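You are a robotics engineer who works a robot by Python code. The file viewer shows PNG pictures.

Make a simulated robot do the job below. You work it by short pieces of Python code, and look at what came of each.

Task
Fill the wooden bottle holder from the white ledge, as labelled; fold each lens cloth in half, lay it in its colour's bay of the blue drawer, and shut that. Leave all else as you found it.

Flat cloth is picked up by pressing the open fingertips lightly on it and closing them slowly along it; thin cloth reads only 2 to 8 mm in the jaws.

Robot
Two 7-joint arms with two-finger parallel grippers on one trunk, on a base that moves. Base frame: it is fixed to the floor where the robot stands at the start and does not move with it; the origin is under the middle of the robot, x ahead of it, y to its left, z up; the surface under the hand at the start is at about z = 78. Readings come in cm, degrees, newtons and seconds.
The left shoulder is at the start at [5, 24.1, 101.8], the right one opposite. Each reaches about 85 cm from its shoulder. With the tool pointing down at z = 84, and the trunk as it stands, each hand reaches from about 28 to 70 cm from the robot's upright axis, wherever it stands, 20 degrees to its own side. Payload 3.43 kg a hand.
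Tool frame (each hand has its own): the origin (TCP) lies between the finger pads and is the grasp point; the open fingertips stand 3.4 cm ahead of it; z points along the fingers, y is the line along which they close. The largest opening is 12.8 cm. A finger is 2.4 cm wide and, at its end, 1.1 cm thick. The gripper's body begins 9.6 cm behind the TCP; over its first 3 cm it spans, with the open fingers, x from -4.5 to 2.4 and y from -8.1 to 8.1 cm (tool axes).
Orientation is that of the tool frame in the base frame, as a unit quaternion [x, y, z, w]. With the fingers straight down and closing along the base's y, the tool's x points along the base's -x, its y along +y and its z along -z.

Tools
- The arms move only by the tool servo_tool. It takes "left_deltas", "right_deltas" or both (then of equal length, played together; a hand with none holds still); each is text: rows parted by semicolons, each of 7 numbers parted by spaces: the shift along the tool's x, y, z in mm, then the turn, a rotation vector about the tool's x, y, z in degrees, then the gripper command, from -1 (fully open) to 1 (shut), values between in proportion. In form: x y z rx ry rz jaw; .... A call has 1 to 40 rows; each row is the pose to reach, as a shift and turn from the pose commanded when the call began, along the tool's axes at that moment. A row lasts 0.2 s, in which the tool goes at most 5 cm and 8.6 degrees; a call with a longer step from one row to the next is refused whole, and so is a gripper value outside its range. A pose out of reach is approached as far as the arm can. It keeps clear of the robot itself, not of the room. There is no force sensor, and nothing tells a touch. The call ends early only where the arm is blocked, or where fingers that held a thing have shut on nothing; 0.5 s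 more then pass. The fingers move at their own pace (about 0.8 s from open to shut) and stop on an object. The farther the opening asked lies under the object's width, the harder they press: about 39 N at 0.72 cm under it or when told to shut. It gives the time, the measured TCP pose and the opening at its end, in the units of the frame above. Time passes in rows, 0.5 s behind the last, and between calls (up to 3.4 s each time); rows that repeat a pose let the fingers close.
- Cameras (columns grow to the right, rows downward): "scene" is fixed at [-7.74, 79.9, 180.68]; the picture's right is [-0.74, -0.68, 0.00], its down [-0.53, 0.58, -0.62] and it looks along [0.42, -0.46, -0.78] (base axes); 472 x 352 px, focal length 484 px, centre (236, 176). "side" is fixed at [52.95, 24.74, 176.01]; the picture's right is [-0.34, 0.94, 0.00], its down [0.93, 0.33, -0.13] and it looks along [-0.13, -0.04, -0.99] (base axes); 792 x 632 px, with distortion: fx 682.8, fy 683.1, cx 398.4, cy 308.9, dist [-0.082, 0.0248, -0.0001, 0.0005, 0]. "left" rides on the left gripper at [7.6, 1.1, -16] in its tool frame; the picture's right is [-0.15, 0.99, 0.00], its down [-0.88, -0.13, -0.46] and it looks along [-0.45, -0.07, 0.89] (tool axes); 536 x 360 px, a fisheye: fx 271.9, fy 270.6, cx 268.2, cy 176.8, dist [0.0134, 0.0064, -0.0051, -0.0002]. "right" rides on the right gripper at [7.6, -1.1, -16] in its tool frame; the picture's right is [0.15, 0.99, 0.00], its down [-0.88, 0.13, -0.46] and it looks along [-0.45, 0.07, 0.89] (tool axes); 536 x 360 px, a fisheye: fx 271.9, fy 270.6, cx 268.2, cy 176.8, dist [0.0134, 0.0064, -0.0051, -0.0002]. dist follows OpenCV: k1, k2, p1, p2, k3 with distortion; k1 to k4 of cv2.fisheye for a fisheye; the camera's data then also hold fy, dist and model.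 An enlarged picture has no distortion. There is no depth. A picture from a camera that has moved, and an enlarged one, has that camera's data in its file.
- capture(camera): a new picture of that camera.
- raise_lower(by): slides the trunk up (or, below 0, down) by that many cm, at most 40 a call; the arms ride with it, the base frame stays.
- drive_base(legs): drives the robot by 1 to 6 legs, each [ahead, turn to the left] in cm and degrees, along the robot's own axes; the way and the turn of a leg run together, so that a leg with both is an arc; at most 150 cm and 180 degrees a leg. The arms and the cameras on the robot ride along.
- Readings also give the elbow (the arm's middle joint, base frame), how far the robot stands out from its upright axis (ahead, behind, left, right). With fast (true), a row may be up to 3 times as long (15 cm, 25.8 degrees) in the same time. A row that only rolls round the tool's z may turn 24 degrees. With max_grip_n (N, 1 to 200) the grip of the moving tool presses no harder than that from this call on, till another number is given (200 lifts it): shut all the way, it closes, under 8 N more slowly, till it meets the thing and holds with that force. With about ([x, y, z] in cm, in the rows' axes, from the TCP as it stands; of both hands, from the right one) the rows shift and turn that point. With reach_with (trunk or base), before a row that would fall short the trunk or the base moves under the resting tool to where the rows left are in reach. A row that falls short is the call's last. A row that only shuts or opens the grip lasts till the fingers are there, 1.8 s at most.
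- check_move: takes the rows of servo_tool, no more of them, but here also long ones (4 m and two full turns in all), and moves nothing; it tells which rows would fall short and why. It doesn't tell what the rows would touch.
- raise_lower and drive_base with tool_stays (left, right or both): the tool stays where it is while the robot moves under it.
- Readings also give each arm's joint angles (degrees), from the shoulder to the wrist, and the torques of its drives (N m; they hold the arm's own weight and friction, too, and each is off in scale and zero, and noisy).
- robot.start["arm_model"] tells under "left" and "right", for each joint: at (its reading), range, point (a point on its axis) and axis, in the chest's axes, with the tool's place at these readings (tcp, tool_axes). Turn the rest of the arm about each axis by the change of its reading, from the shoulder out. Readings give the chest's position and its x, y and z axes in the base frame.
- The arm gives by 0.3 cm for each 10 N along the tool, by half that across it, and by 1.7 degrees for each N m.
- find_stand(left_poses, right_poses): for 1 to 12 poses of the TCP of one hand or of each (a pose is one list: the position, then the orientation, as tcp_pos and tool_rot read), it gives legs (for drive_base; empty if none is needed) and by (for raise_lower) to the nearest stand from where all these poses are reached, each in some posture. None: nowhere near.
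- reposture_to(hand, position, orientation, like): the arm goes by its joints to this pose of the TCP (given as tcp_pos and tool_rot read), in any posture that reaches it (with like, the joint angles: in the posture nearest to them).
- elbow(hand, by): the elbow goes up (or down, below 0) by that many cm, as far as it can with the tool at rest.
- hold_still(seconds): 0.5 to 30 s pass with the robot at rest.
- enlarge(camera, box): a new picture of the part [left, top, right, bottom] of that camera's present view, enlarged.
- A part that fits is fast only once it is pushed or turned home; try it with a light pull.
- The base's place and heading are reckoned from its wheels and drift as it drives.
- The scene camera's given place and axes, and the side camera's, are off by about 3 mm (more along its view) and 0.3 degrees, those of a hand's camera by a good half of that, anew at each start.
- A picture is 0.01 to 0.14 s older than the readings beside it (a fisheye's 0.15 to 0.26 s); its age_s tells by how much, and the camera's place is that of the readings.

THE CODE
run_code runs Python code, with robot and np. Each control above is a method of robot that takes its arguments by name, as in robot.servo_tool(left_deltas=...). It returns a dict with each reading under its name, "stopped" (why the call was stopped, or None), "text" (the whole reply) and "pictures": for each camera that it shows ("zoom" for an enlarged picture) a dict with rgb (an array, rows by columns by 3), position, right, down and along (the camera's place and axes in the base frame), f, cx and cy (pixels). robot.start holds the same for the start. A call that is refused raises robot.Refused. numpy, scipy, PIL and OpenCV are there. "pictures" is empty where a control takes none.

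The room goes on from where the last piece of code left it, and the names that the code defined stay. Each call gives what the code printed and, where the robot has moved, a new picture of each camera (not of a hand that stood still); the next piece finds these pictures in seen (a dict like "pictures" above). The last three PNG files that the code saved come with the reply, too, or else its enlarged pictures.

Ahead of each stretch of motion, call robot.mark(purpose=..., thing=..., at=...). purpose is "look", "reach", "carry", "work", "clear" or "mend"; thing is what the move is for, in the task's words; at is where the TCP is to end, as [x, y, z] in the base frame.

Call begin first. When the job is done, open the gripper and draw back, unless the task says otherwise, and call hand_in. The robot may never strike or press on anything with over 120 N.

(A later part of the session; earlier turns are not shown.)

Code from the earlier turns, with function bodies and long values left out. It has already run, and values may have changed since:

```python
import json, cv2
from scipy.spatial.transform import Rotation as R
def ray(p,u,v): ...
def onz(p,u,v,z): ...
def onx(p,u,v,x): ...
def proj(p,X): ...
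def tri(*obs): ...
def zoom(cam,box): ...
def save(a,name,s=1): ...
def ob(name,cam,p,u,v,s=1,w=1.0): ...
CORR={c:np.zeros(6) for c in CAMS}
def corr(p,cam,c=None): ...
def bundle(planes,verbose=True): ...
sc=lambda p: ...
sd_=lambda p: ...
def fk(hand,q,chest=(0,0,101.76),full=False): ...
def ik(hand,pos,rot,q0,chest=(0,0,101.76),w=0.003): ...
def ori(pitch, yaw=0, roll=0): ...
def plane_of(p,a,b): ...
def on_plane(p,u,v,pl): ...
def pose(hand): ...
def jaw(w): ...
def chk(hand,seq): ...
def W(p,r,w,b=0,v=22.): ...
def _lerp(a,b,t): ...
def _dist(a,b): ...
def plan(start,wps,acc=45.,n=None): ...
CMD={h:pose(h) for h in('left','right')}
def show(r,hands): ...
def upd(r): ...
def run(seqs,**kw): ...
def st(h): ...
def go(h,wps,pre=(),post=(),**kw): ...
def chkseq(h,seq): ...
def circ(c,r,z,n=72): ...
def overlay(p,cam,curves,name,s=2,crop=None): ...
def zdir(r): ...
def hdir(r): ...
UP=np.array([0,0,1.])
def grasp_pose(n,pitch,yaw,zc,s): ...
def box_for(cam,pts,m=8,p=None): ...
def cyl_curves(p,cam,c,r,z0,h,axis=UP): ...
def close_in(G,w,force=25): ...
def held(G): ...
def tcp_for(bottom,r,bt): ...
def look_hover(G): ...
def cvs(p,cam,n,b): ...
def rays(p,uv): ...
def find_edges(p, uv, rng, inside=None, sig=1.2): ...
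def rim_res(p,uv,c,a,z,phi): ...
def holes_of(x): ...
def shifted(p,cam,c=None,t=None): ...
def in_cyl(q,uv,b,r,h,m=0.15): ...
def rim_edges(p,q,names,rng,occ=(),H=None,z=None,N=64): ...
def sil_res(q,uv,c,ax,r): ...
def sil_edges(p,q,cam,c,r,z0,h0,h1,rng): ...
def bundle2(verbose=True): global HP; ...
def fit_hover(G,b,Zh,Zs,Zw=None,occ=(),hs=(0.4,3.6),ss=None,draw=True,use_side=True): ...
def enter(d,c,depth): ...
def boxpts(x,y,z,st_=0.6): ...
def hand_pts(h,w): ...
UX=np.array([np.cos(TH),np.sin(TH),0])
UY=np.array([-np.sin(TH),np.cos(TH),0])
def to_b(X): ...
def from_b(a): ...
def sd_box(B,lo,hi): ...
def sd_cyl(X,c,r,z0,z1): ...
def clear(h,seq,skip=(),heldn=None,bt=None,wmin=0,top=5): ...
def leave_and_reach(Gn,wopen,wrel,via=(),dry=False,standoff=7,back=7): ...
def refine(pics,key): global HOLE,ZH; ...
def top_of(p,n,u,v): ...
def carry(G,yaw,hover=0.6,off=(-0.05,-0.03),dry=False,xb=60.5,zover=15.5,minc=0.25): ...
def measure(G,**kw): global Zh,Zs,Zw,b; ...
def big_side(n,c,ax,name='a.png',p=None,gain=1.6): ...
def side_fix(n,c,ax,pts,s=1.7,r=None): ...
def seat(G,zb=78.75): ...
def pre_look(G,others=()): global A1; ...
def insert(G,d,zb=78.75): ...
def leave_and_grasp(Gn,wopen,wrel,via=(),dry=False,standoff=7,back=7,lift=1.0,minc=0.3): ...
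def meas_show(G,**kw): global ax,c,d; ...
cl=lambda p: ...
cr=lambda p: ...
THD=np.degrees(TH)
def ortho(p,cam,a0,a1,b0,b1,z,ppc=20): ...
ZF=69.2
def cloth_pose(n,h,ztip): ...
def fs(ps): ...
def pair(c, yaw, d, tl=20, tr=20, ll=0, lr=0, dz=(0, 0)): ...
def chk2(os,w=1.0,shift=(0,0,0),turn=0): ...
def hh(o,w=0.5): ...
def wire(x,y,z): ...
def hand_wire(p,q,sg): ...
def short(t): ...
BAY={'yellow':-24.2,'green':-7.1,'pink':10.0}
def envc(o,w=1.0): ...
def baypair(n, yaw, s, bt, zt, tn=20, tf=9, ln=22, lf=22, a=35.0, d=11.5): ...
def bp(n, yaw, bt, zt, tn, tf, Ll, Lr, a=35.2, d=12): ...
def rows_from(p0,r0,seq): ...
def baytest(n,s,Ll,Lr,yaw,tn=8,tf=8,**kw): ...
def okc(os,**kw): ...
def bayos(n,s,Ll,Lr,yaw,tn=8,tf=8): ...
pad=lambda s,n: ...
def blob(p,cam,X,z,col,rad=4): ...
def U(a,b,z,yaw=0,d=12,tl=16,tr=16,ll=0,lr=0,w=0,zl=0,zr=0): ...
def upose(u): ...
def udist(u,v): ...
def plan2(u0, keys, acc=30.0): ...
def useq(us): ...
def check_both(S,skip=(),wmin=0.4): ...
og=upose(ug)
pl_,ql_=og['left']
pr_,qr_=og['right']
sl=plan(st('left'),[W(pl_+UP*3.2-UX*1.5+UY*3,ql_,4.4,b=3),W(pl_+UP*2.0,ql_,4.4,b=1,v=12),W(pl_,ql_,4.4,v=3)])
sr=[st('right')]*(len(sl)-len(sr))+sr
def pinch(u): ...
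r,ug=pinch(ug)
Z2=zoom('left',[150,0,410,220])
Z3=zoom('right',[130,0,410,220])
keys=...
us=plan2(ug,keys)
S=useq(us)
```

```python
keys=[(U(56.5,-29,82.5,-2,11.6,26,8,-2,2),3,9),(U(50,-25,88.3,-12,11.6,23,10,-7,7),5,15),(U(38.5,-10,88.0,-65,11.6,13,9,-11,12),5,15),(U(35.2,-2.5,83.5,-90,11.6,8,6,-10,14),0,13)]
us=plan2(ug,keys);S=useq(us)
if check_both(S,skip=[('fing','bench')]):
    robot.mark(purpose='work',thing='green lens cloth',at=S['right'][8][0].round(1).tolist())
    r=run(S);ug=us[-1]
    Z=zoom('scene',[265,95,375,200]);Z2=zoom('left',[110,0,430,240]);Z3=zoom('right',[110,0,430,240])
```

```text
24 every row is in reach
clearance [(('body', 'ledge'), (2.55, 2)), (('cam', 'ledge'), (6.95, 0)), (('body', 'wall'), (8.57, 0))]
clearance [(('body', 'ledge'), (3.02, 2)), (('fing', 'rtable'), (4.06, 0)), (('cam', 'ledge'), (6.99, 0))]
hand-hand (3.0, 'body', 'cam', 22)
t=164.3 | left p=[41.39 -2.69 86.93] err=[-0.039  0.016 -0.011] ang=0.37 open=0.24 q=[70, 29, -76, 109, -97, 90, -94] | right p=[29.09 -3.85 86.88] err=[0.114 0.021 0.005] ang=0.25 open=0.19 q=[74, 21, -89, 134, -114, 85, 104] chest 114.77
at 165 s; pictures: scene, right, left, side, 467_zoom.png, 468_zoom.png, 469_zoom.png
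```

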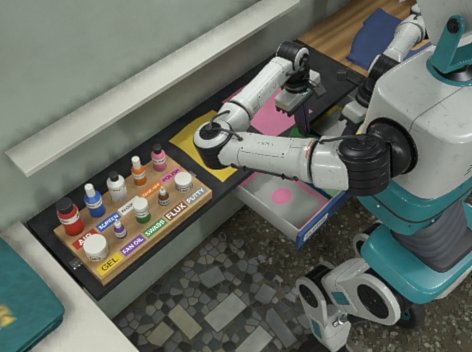

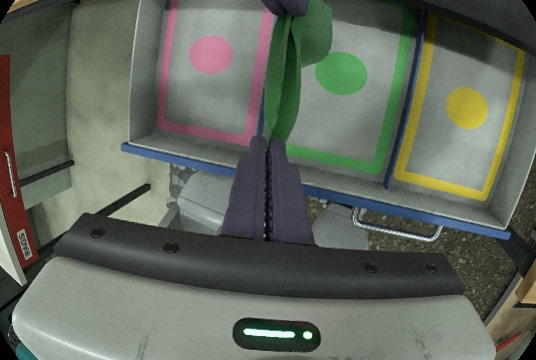

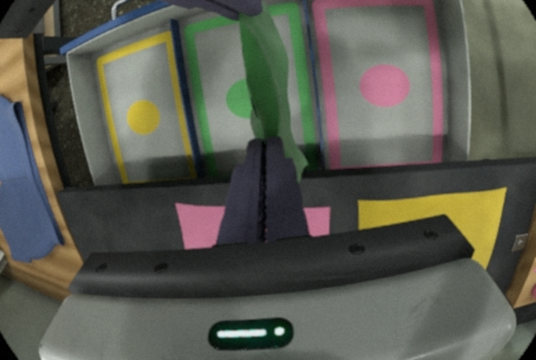

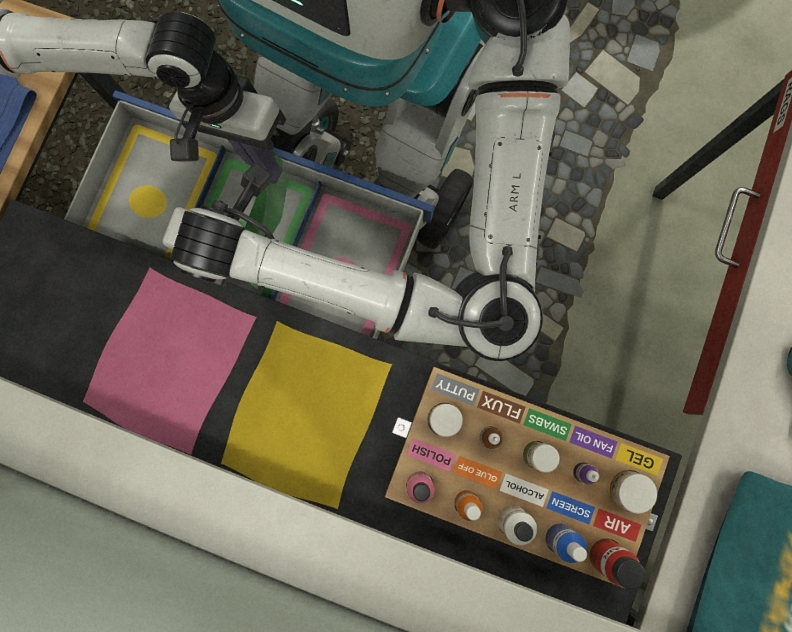

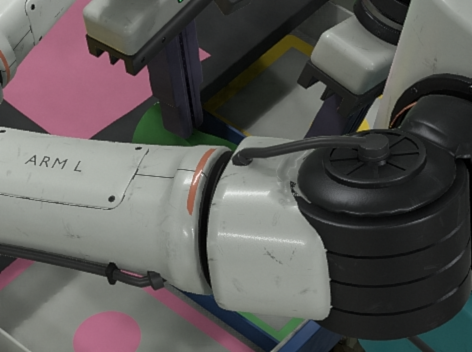

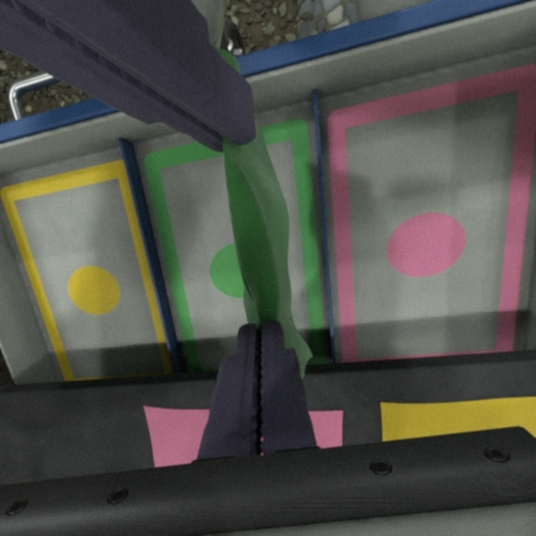

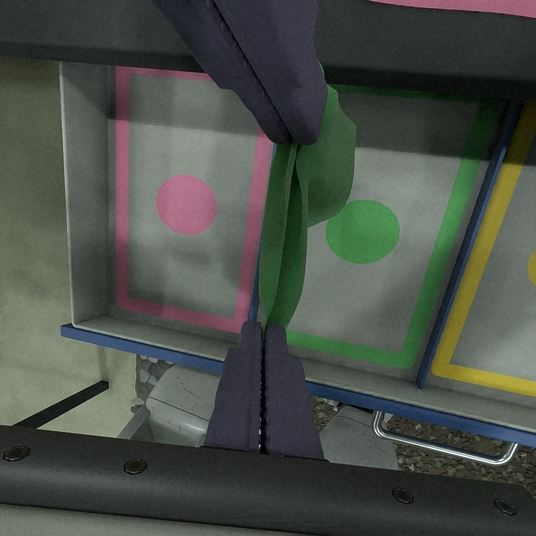

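```python
Z=zoom('side',[205,140,325,280]);Z2=zoom('right',[215,0,365,160]);Z3=zoom('left',[210,0,340,200])
print(robot.capture(camera='scene')['text'])
cv=[(np.array([from_b([a,b_,z]) for a in np.linspace(26.2,44.2,20)]),col) for b_,z,col in((-2.5,75,(255,255,0)),(-2.5,85.5,(0,255,255)))]+[(np.array([from_b([a,-2.5,z]) for z in np.linspace(75,85.5,20)]),(255,0,0)) for a in(26.2,44.2)]
overlay(Z,'side',cv,'a.png',1.2);overlay(Z2,'right',cv,'b.png',1.5);overlay(Z3,'left',cv,'c.png',1.5)
```

```text
taken
at 165 s; pictures: a.png, b.png, c.png
```

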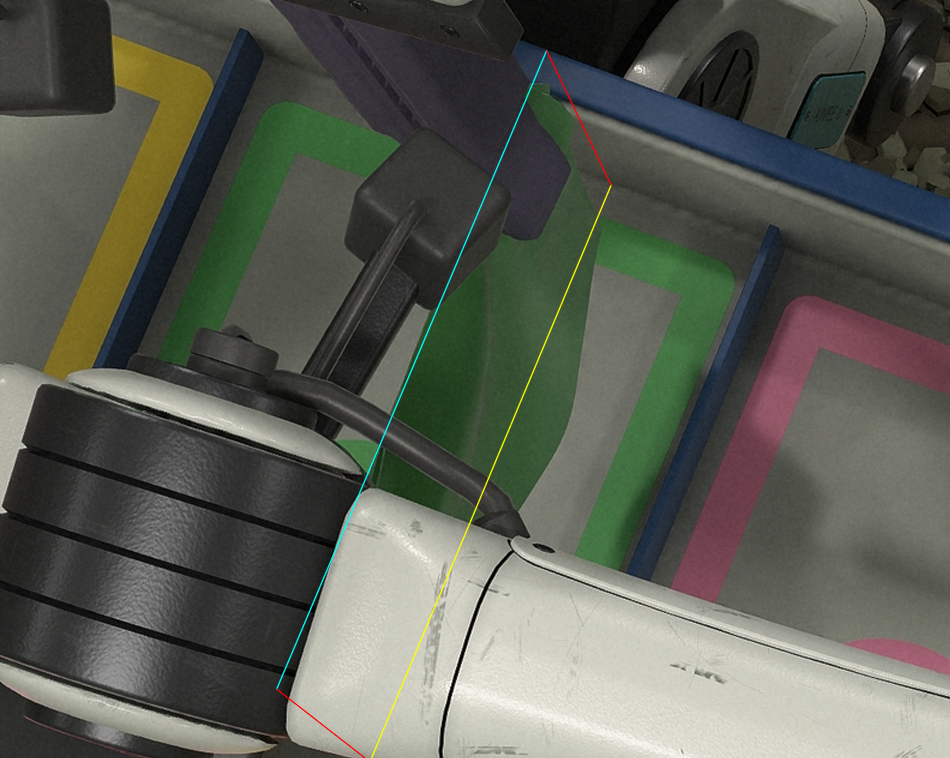

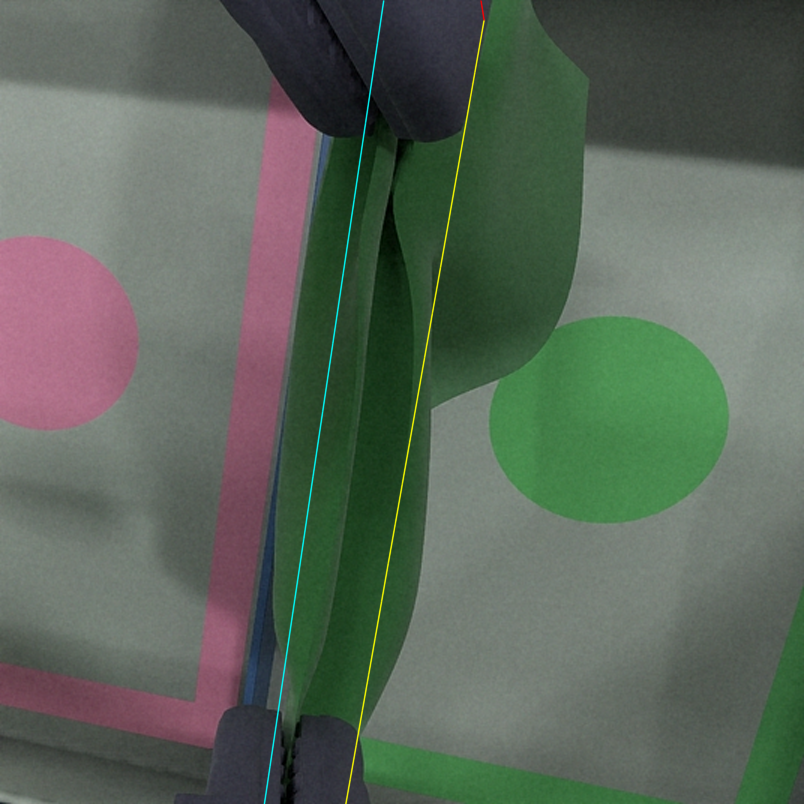

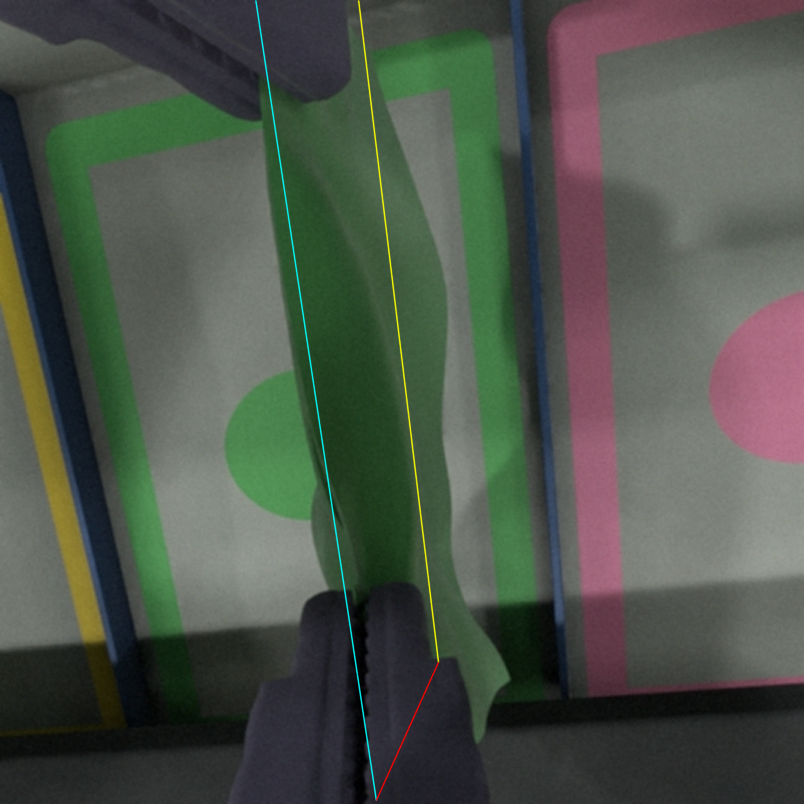

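```python
def laykeys(n,s,L,d=11.6,a=35.0,l0=(-8,15),l1=(-1,21),t=(9,5),edge=6.0,zend=69.85):
    bc=BAY[n];be=bc-s*edge;bt=be+s*L;ll0,lr0=l0;ll1,lr1=l1
    k=lambda b_,z,f:U(a,b_,z,-90,d,t[0],t[1],ll0+(ll1-ll0)*f,lr0+(lr1-lr0)*f)
    return [(k(be-s*0.9,ZF+L+1.0,0),1.5,9),(k(be+s*1.8,ZF+L-0.9,0.2),1.5,6),(k(bt-s*1.8,zend+2.3,0.85),1.2,6),(k(bt,zend,1),0,4)]
us=plan2(ug,laykeys('green',-1,8.2));S=useq(us)
if check_both(S):
    robot.mark(purpose='carry',thing='green lens cloth',at=S['right'][-1][0].round(1).tolist())
    r=run(S);ug=us[-1]
    Z=zoom('side',[190,140,330,300]);Z2=zoom('left',[130,0,410,230]);Z3=zoom('right',[130,0,410,230])
```

```text
16 every row is in reach
clearance [(('fing', 'dfloor'), (0.58, 15)), (('fing', 'bench'), (1.95, 15)), (('body', 'bench'), (4.18, 15))]
clearance [(('fing', 'dfloor'), (0.16, 15)), (('fing', 'dfront'), (2.05, 15)), (('fing', 'div1'), (2.85, 15))]
hand-hand (2.6, 'body', 'cam', 12)
at 165 s; pictures: scene, side
```

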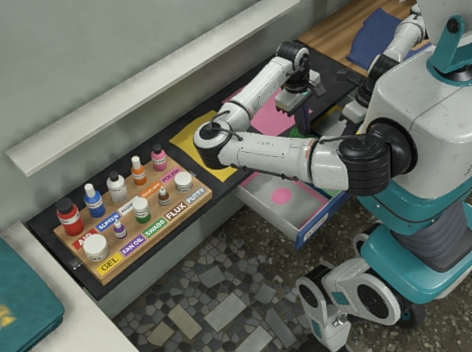

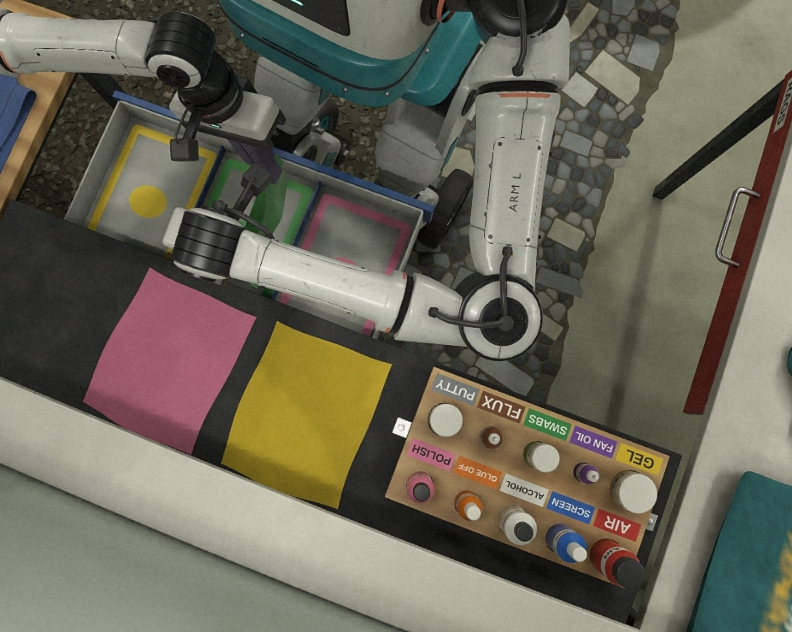

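```python
def lean_lift(keys):
    for u,_,_ in keys: u[10]=1.3*np.sin(np.radians(abs(u[7])));u[11]=1.3*np.sin(np.radians(abs(u[8])))
    return keys
us=plan2(ug,lean_lift(laykeys('green',-1,8.2,zend=69.95)));S=useq(us)
if check_both(S):
    robot.mark(purpose='carry',thing='green lens cloth',at=S['right'][-1][0].round(1).tolist())
    r=run(S);ug=us[-1]
    Z=zoom('side',[190,140,330,300]);Z2=zoom('left',[130,0,410,230]);Z3=zoom('right',[130,0,410,230])
```

```text
16 every row is in reach
clearance [(('fing', 'dfloor'), (0.7, 15)), (('fing', 'bench'), (1.97, 15)), (('body', 'bench'), (4.3, 15))]
clearance [(('fing', 'dfloor'), (0.73, 15)), (('fing', 'dfront'), (2.1, 15)), (('fing', 'div1'), (3.06, 15))]
hand-hand (2.8, 'body', 'cam', 2)
t=169.0 | left p=[ 41.1  -10.05  73.54] err=[-0.048 -0.022  0.069] ang=0.06 open=0.24 q=[62, 8, -88, 81, -108, 85, -97] | right p=[ 28.8  -10.99  73.67] err=[0.102 0.073 0.014] ang=0.25 open=0.19 q=[60, 44, -103, 129, -132, 58, 85] chest 114.71
at 169 s; pictures: scene, right, left, side, 479_zoom.png, 480_zoom.png, 481_zoom.png
```

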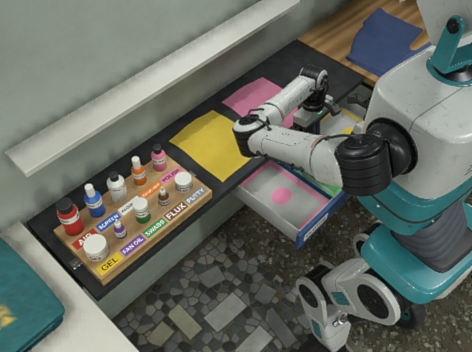

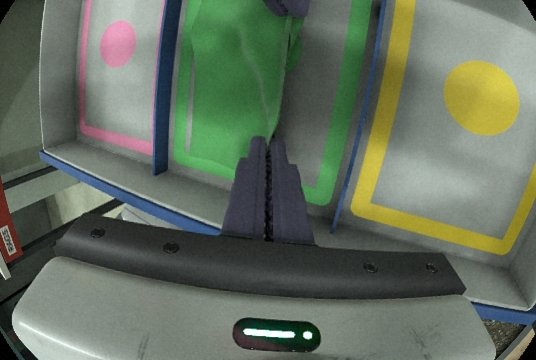

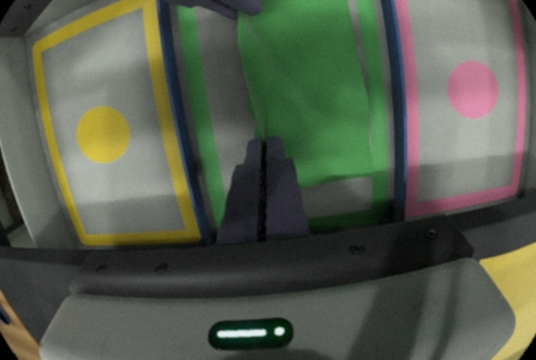

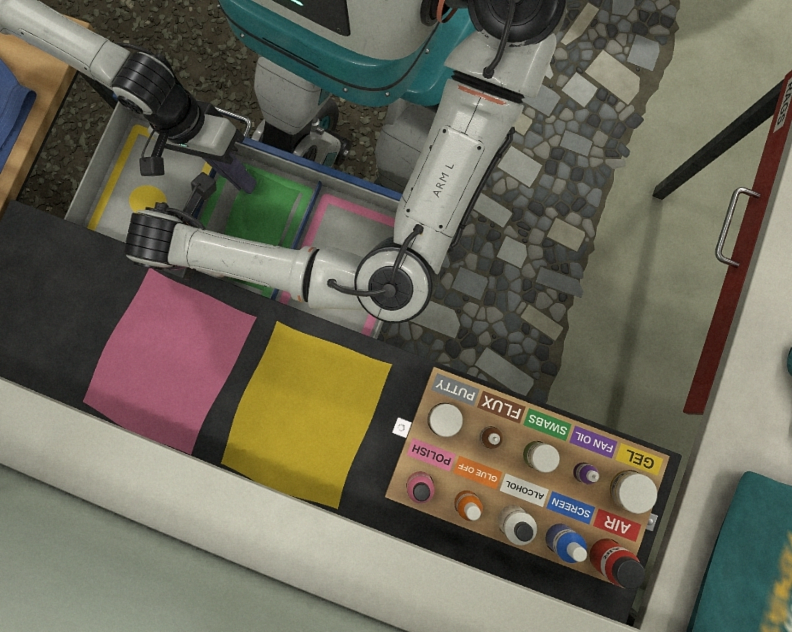

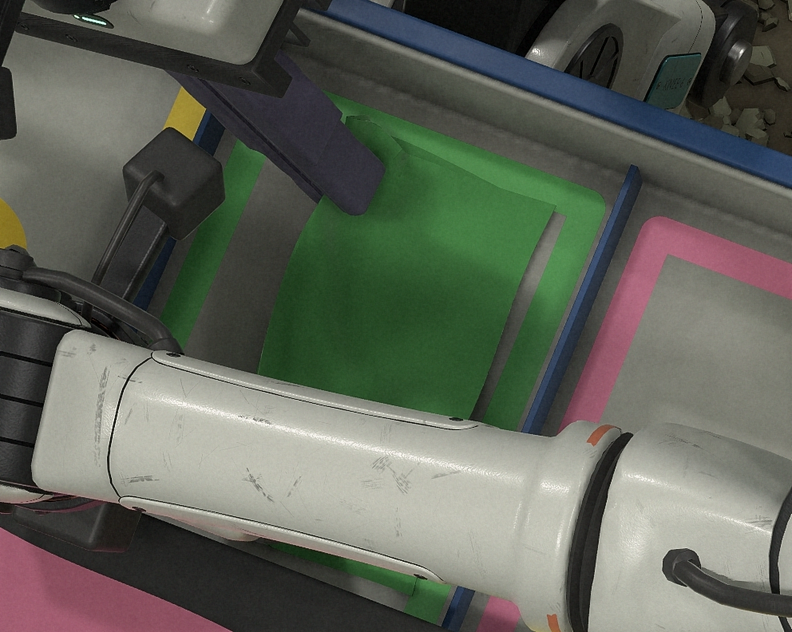

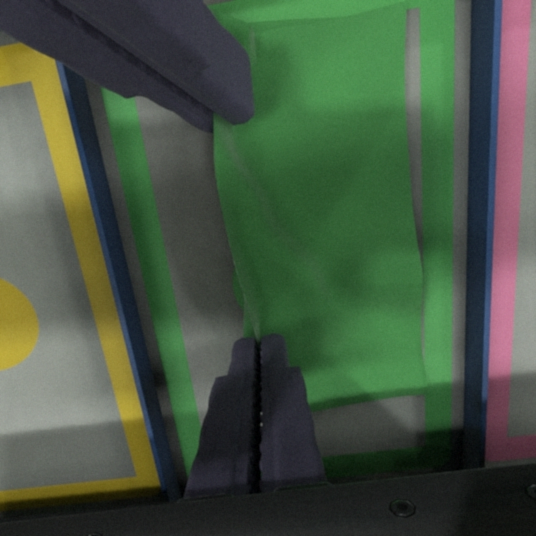

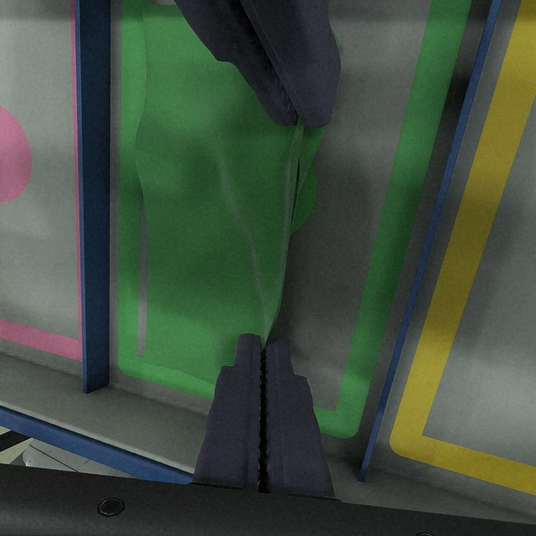

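```python
def release_us(u,s,w=2.4):
    a=u.copy();a[9]=1.4;a[1]+=s*0.25;b_=u.copy();b_[9]=w;b_[1]+=s*0.8;c=b_.copy();c[1]+=s*0.5
    return [a,a,b_,c,c]
rel=release_us(ug,-1);u1=rel[-1].copy();u1[1]-=0.9;u1[2]+=3.6
u2=U(37,-9,81.5,-80,13,12,9,-6,15,w=3.5)
us=rel+plan2(rel[-1],[(u1,1.5,7),(u2,0,14)]);S=useq(us)
if check_both(S):
    robot.mark(purpose='clear',thing='green lens cloth',at=S['right'][-1][0].round(1).tolist())
    r=run(S);ug=us[-1]
    Z=zoom('side',[180,140,330,300]);Z2=zoom('left',[170,0,390,200]);Z3=zoom('right',[150,0,370,200])
```

```text
14 every row is in reach
clearance [(('fing', 'dfloor'), (0.69, 0)), (('fing', 'bench'), (1.76, 10)), (('fing', 'div1'), (1.82, 7))]
clearance [(('fing', 'dfloor'), (0.37, 2)), (('fing', 'div1'), (1.03, 3)), (('fing', 'dfront'), (2.07, 2))]
hand-hand (2.8, 'body', 'cam', 0)
t=172.2 | left p=[43.86 -8.21 85.01] err=[-0.028  0.035  0.015] ang=0.35 open=3.43 q=[69, 16, -76, 91, -99, 92, -89] | right p=[ 30.01 -11.59  84.89] err=[0.001 0.061 0.005] ang=0.23 open=3.36 q=[76, 42, -95, 139, -114, 72, 81] chest 114.8
at 172 s; pictures: scene, right, left, side, 485_zoom.png, 486_zoom.png, 487_zoom.png
```

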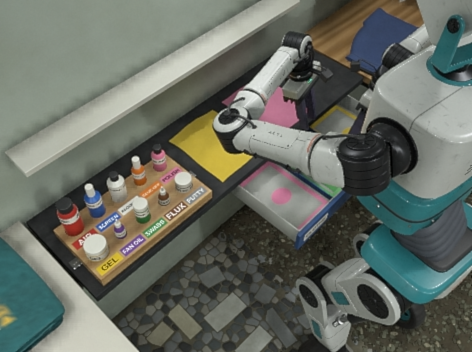

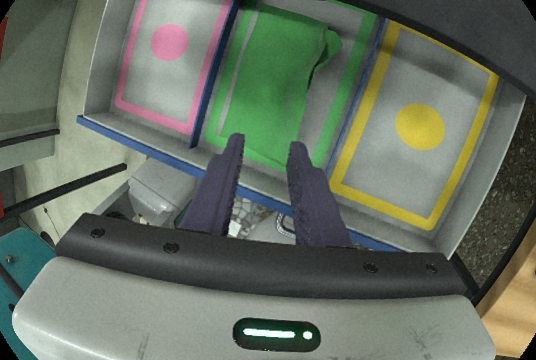

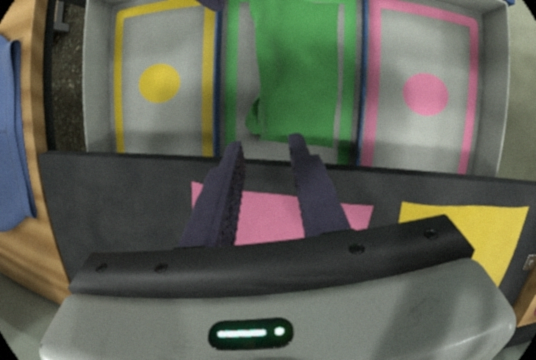

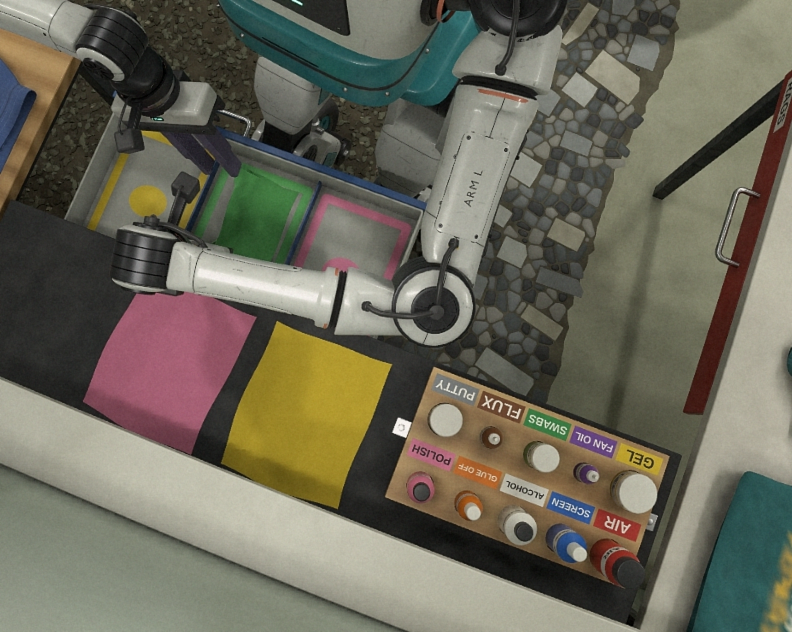

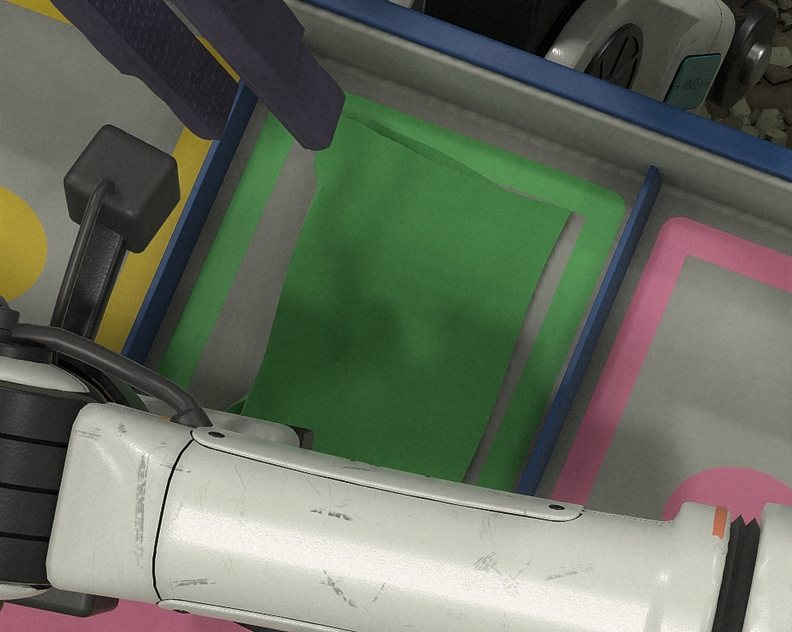

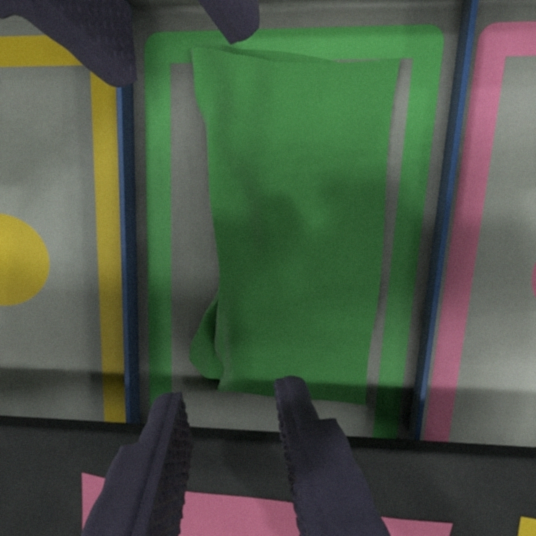

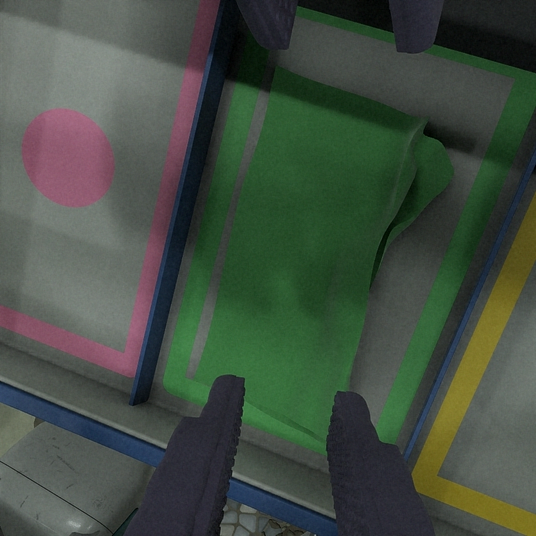

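```python
def enh(im,g=2.2,m=None):
    im=cv2.GaussianBlur(im.astype(np.float32),(0,0),0.8);m=m or im.mean();return np.clip((im-m)*g+120,0,255).astype(np.uint8)
save(np.hstack([enh(ortho(p_,c_,23,48,-17,3,69.6,28)) for p_,c_ in((Z2,'left'),(Z3,'right'),(Z,'side'))]),'a.png')
Za=zoom('right',[295,10,355,90]);Zb=zoom('left',[235,85,295,150]);Zc=zoom('right',[205,0,300,70])
save(np.hstack([enh(Za['rgb'],3),enh(Zb['rgb'],3),enh(Zc['rgb'],3)]),'b.png')
```

```text
at 172 s; pictures: a.png, b.png
```

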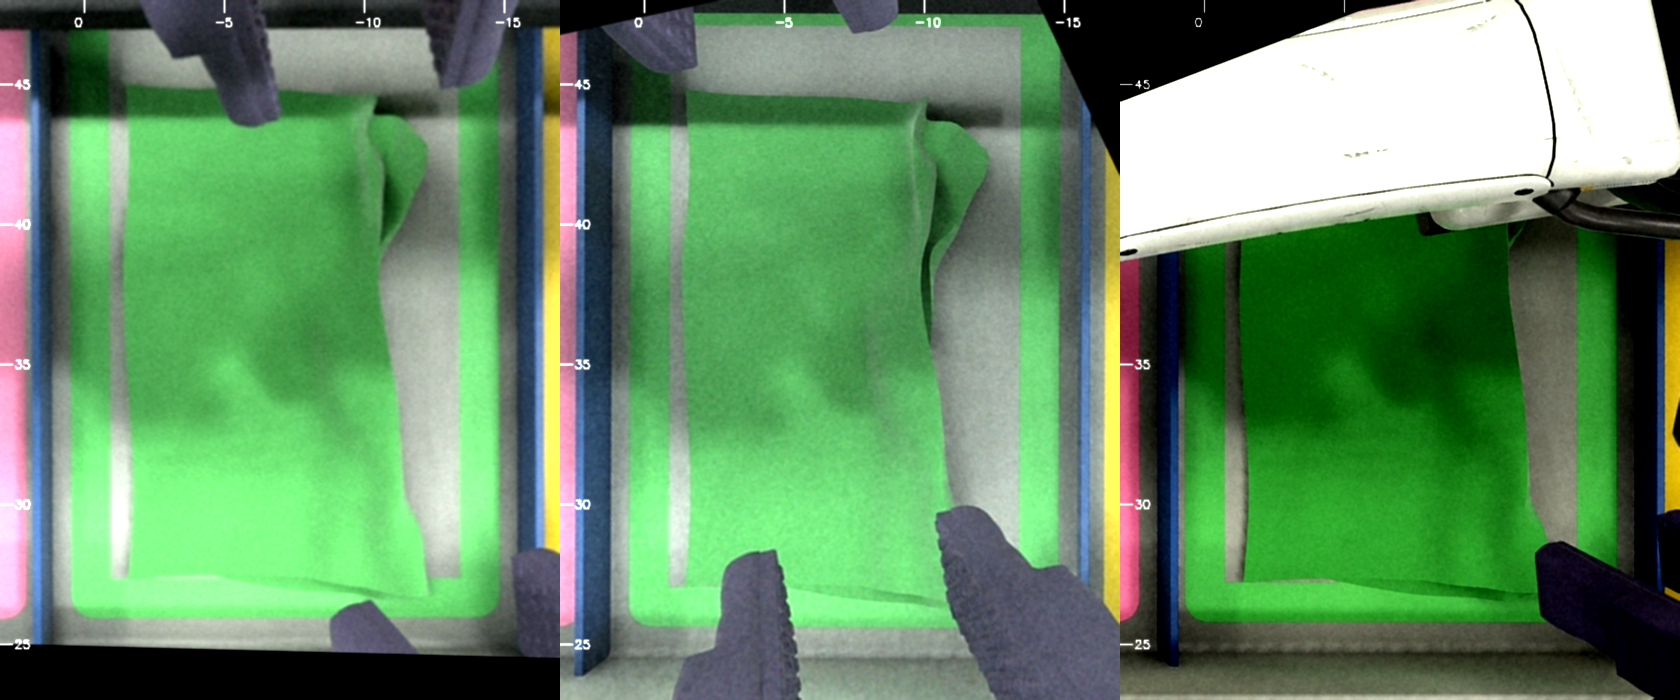

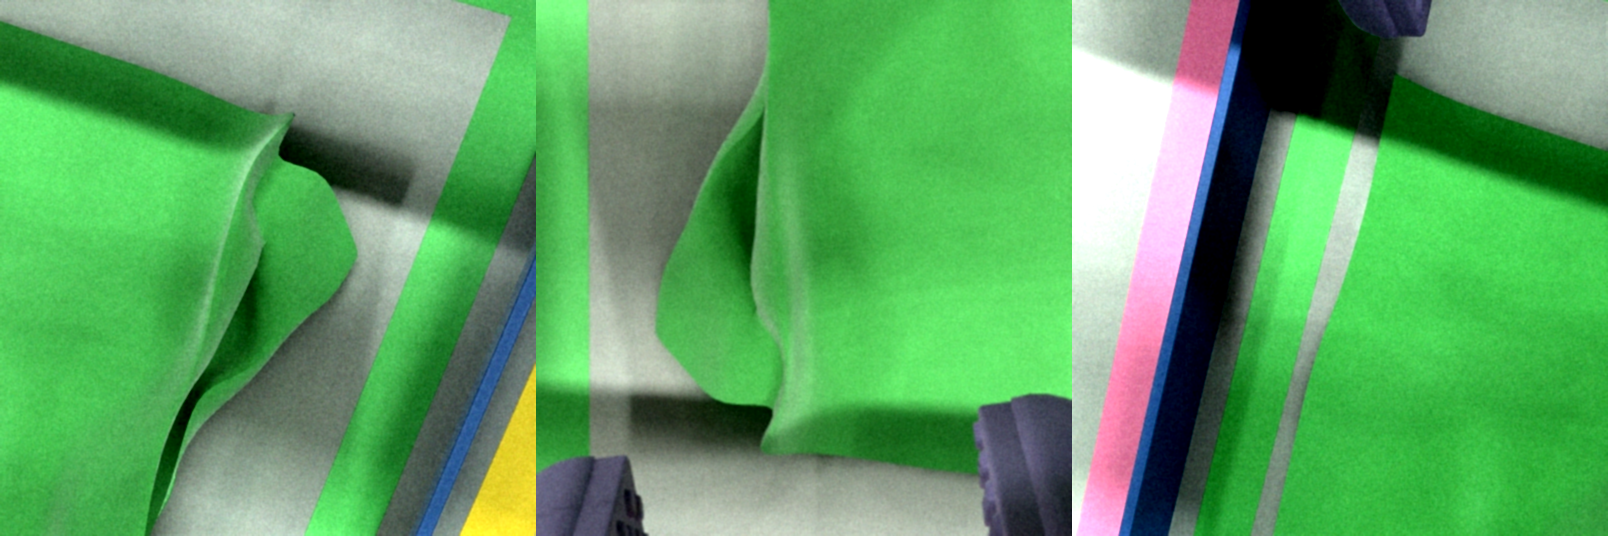

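```python
Z4=zoom('left',[235,0,365,150]);Z5=zoom('right',[205,0,355,175]);Z6=zoom('side',[205,160,305,265])
def relief(p,c,box,ppc=30,z=69.6,g=9):
    im=ortho(p,c,*box,z,ppc).astype(np.float32)[...,1];L=np.log(cv2.GaussianBlur(im,(0,0),3)+1);return np.clip((L-cv2.GaussianBlur(L,(0,0),30))*g*128+128,0,255).astype(np.uint8)
save(np.hstack([relief(p_,c_,(25,46,-15,1)) for p_,c_ in((Z4,'left'),(Z5,'right'),(Z6,'side'))]),'a.png')
save(enh(Z6['rgb'],3.5),'b.png')
```

```text
at 172 s; pictures: a.png, b.png
```

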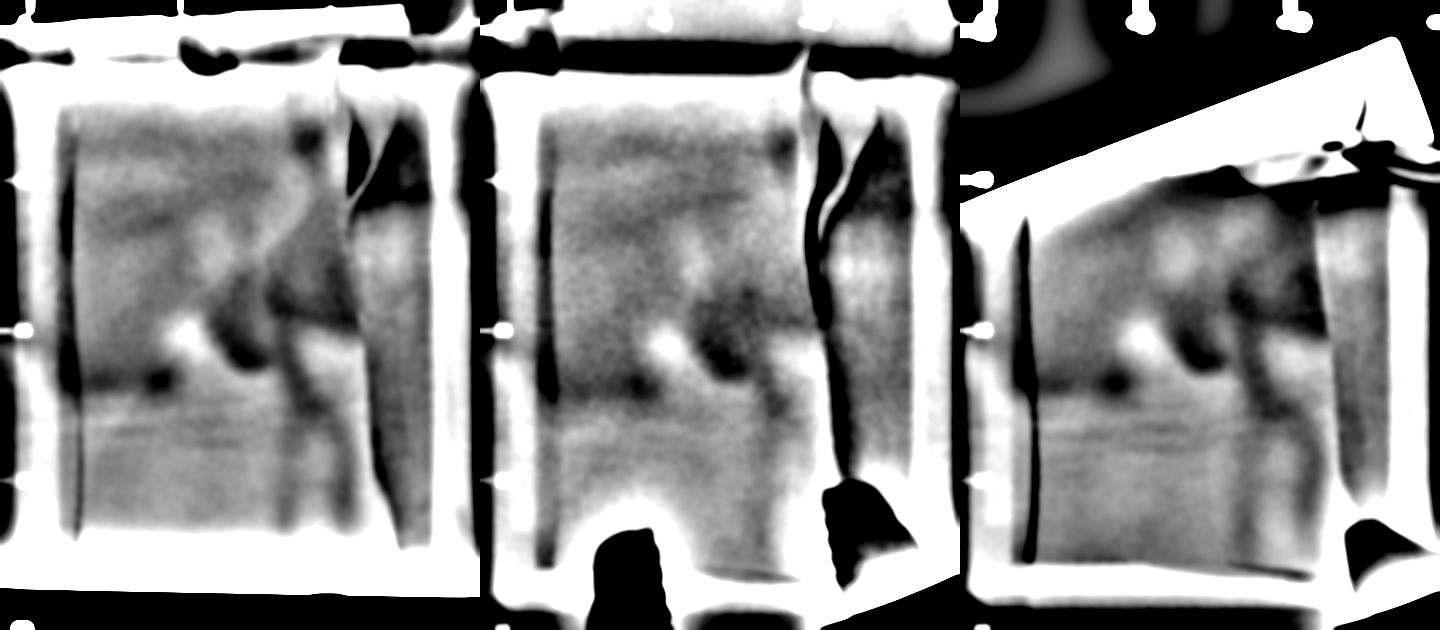

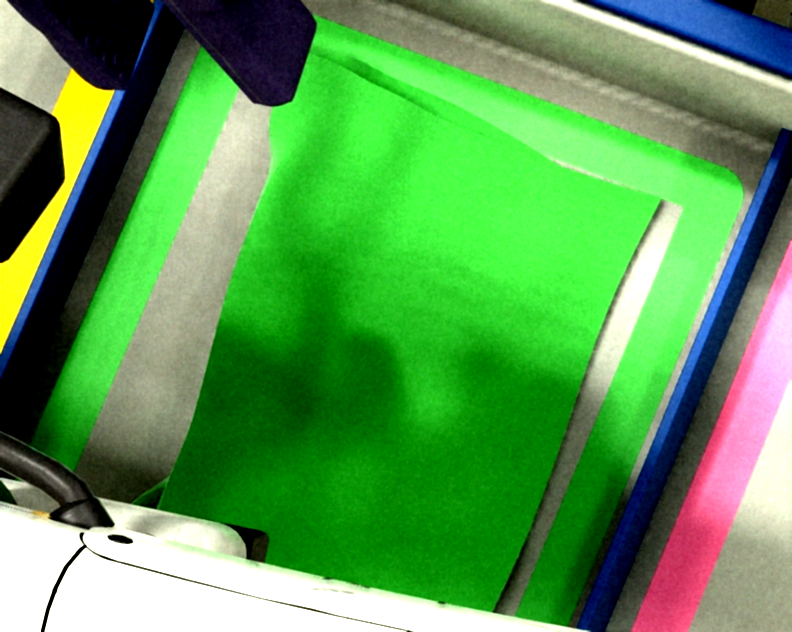

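```python
def U(a,b,z,yaw=0,d=12,tl=16,tr=16,ll=0,lr=0,w=0,zl=0,zr=0,tw=0): return np.array([a,b,z,yaw,d,tl,tr,ll,lr,w,zl,zr,tw],float)
def upose(u):
    Rz=R.from_euler('z',THD+u[3],degrees=True);o={}
    for h,sg,t,l,e in(('left',1,u[5],u[7],u[10]),('right',-1,u[6],u[8],u[11])):
        r_=Rz*R.from_euler('z',u[12],degrees=True)*R.from_euler('y',l,degrees=True)*R.from_euler('x',-sg*t,degrees=True)*ori(90,sg*90)
        tip=from_b(u[:3])+Rz.apply([0,sg*u[4]/2,0])+UP*(0.9*np.sin(np.radians(abs(t)))+e)
        o[h]=(tip-3.4*zdir(r_),r_)
    return o
if len(ug)==12: ug=np.r_[ug,0]
for tw in(0,-6,-10,10):
    for tr in(6,11):
        u=U(35.4,-10.4,69.45,-88.5,12.6,8,tr,-2,7,2.8,0,0.1,tw);print(tw,tr,hh(upose(u),2.8),envc(upose(u),2.8))
```

```text
0 6 (0.1, 'cam', 'cam') [(1.1, 'left', 'fing', 'bench'), (1.4, 'right', 'fing', 'div1')]
0 11 (0.1, 'cam', 'cam') [(1.1, 'left', 'fing', 'bench'), (1.4, 'right', 'fing', 'dfront')]
-6 6 (1.2, 'cam', 'cam') [(0.9, 'left', 'fing', 'bench'), (1.6, 'right', 'fing', 'dfront')]
-6 11 (1.3, 'cam', 'cam') [(0.9, 'left', 'fing', 'bench'), (1.0, 'right', 'fing', 'dfront')]
-10 6 (2.1, 'cam', 'cam') [(0.7, 'left', 'fing', 'bench'), (1.3, 'right', 'fing', 'dfront')]
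-10 11 (2.2, 'cam', 'cam') [(0.7, 'left', 'fing', 'bench'), (0.8, 'right', 'fing', 'dfront')]
10 6 (0.2, 'cam', 'cam') [(0.7, 'left', 'fing', 'bench'), (1.2, 'right', 'fing', 'div1')]
10 11 (0.2, 'cam', 'cam') [(0.7, 'left', 'fing', 'bench'), (1.0, 'right', 'fing', 'dfront')]
at 172 s; pictures: none, as the robot has not moved
```

```python
CORR['right']=CORR['right']+np.array([0.42,-0.2,0,0,0,0])
um=U(35.3,-10.45,69.45,-87,12.6,7,6,-2,7,2.8,0.05,0.15,-9)
uh=um.copy();uh[2]+=5;uh2=um.copy();uh2[2]+=1.6
us=plan2(ug,[(uh,3,12),(uh2,0.8,8),(um,0,3)]);S=useq(us)
if check_both(S,skip=[('fing','dfloor')]):
    robot.mark(purpose='mend',thing='green lens cloth',at=S['right'][-1][0].round(1).tolist())
    r=run(S);ug=us[-1]
    Z2=zoom('left',[190,40,350,210]);Z3=zoom('right',[190,0,360,210])
```

```text
11 every row is in reach
clearance [(('fing', 'bench'), (1.08, 10)), (('fing', 'div1'), (2.42, 10)), (('body', 'bench'), (3.97, 10))]
clearance [(('fing', 'dfront'), (1.4, 10)), (('fing', 'div1'), (1.47, 10)), (('body', 'dfront'), (5.91, 10))]
hand-hand (1.8, 'cam', 'cam', 6)
t=174.7 | left p=[ 41.83 -10.89  73.17] err=[ 0.013 -0.044  0.188] ang=0.26 open=2.83 q=[63, 6, -88, 80, -109, 84, -103] | right p=[ 28.37 -11.66  73.19] err=[-0.024  0.036  0.14 ] ang=0.28 open=2.76 q=[64, 32, -107, 129, -135, 76, 102] chest 114.68
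at 175 s; pictures: scene, right, left, side, 497_zoom.png, 498_zoom.png
```

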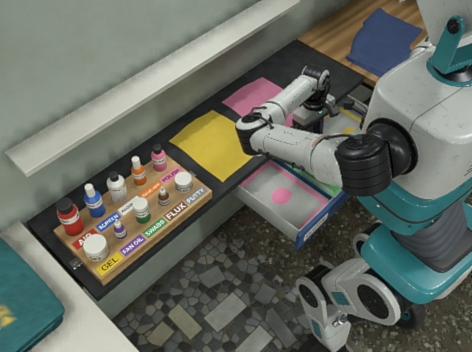

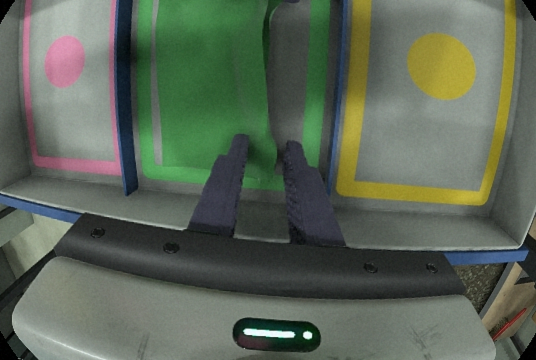

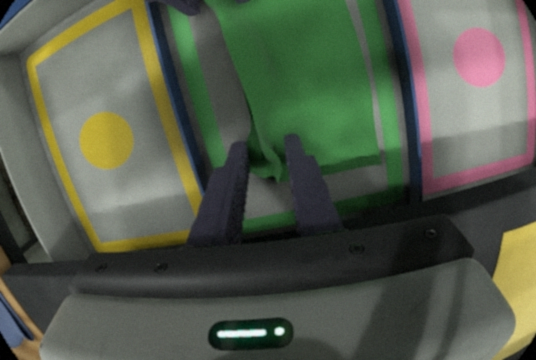

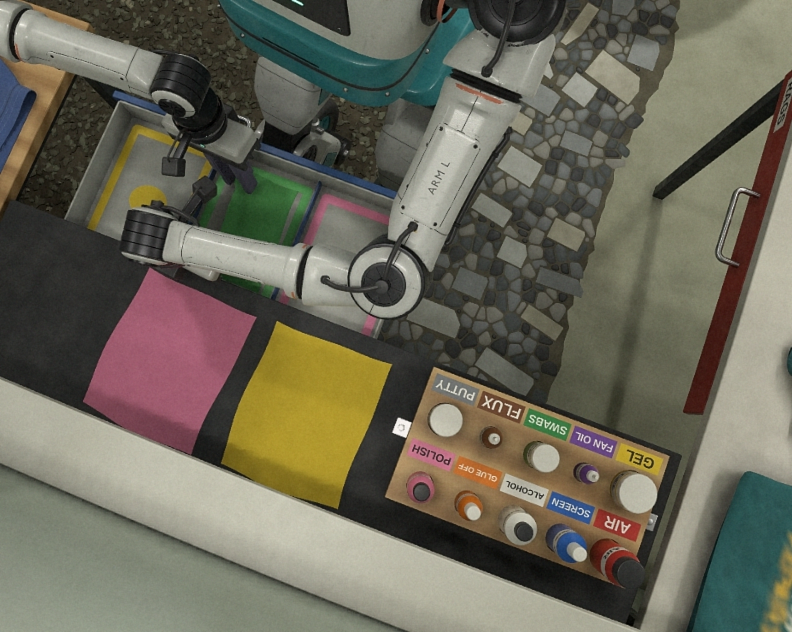

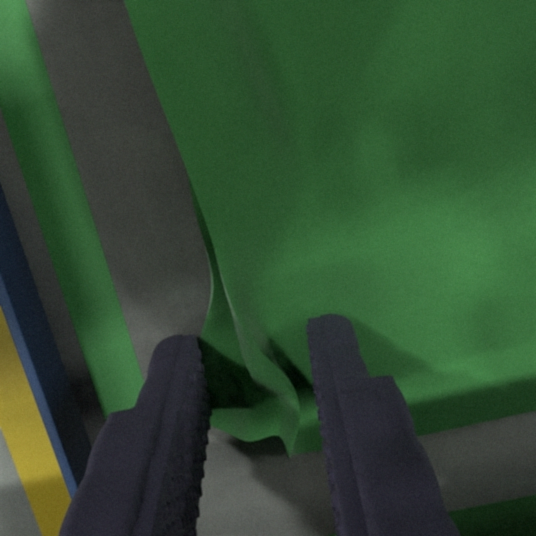

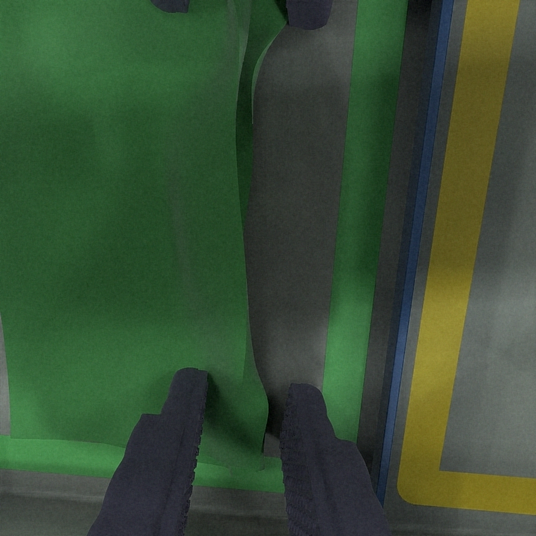

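```python
u=ug.copy();u[10]+=0.5;us=[u.copy()]
for w in(2.3,1.8,1.3,0):
    v=u.copy();v[9]=w;us.append(v)
r=run(useq(us),max_grip_n=18);ug=us[-1]
Z2=zoom('left',[190,40,350,210]);Z3=zoom('right',[190,0,360,210])
```

```text
t=182.6 | left p=[ 41.77 -10.87  73.53] err=[-0.047 -0.024  0.048] ang=0.15 open=0.22 q=[63, 6, -88, 80, -109, 84, -103] | right p=[ 28.42 -11.6   73.11] err=[0.026 0.096 0.06 ] ang=0.31 open=0.22 q=[63, 32, -107, 129, -135, 76, 102] chest 114.66
at 183 s; pictures: scene, right, left, side, 501_zoom.png, 502_zoom.png
```

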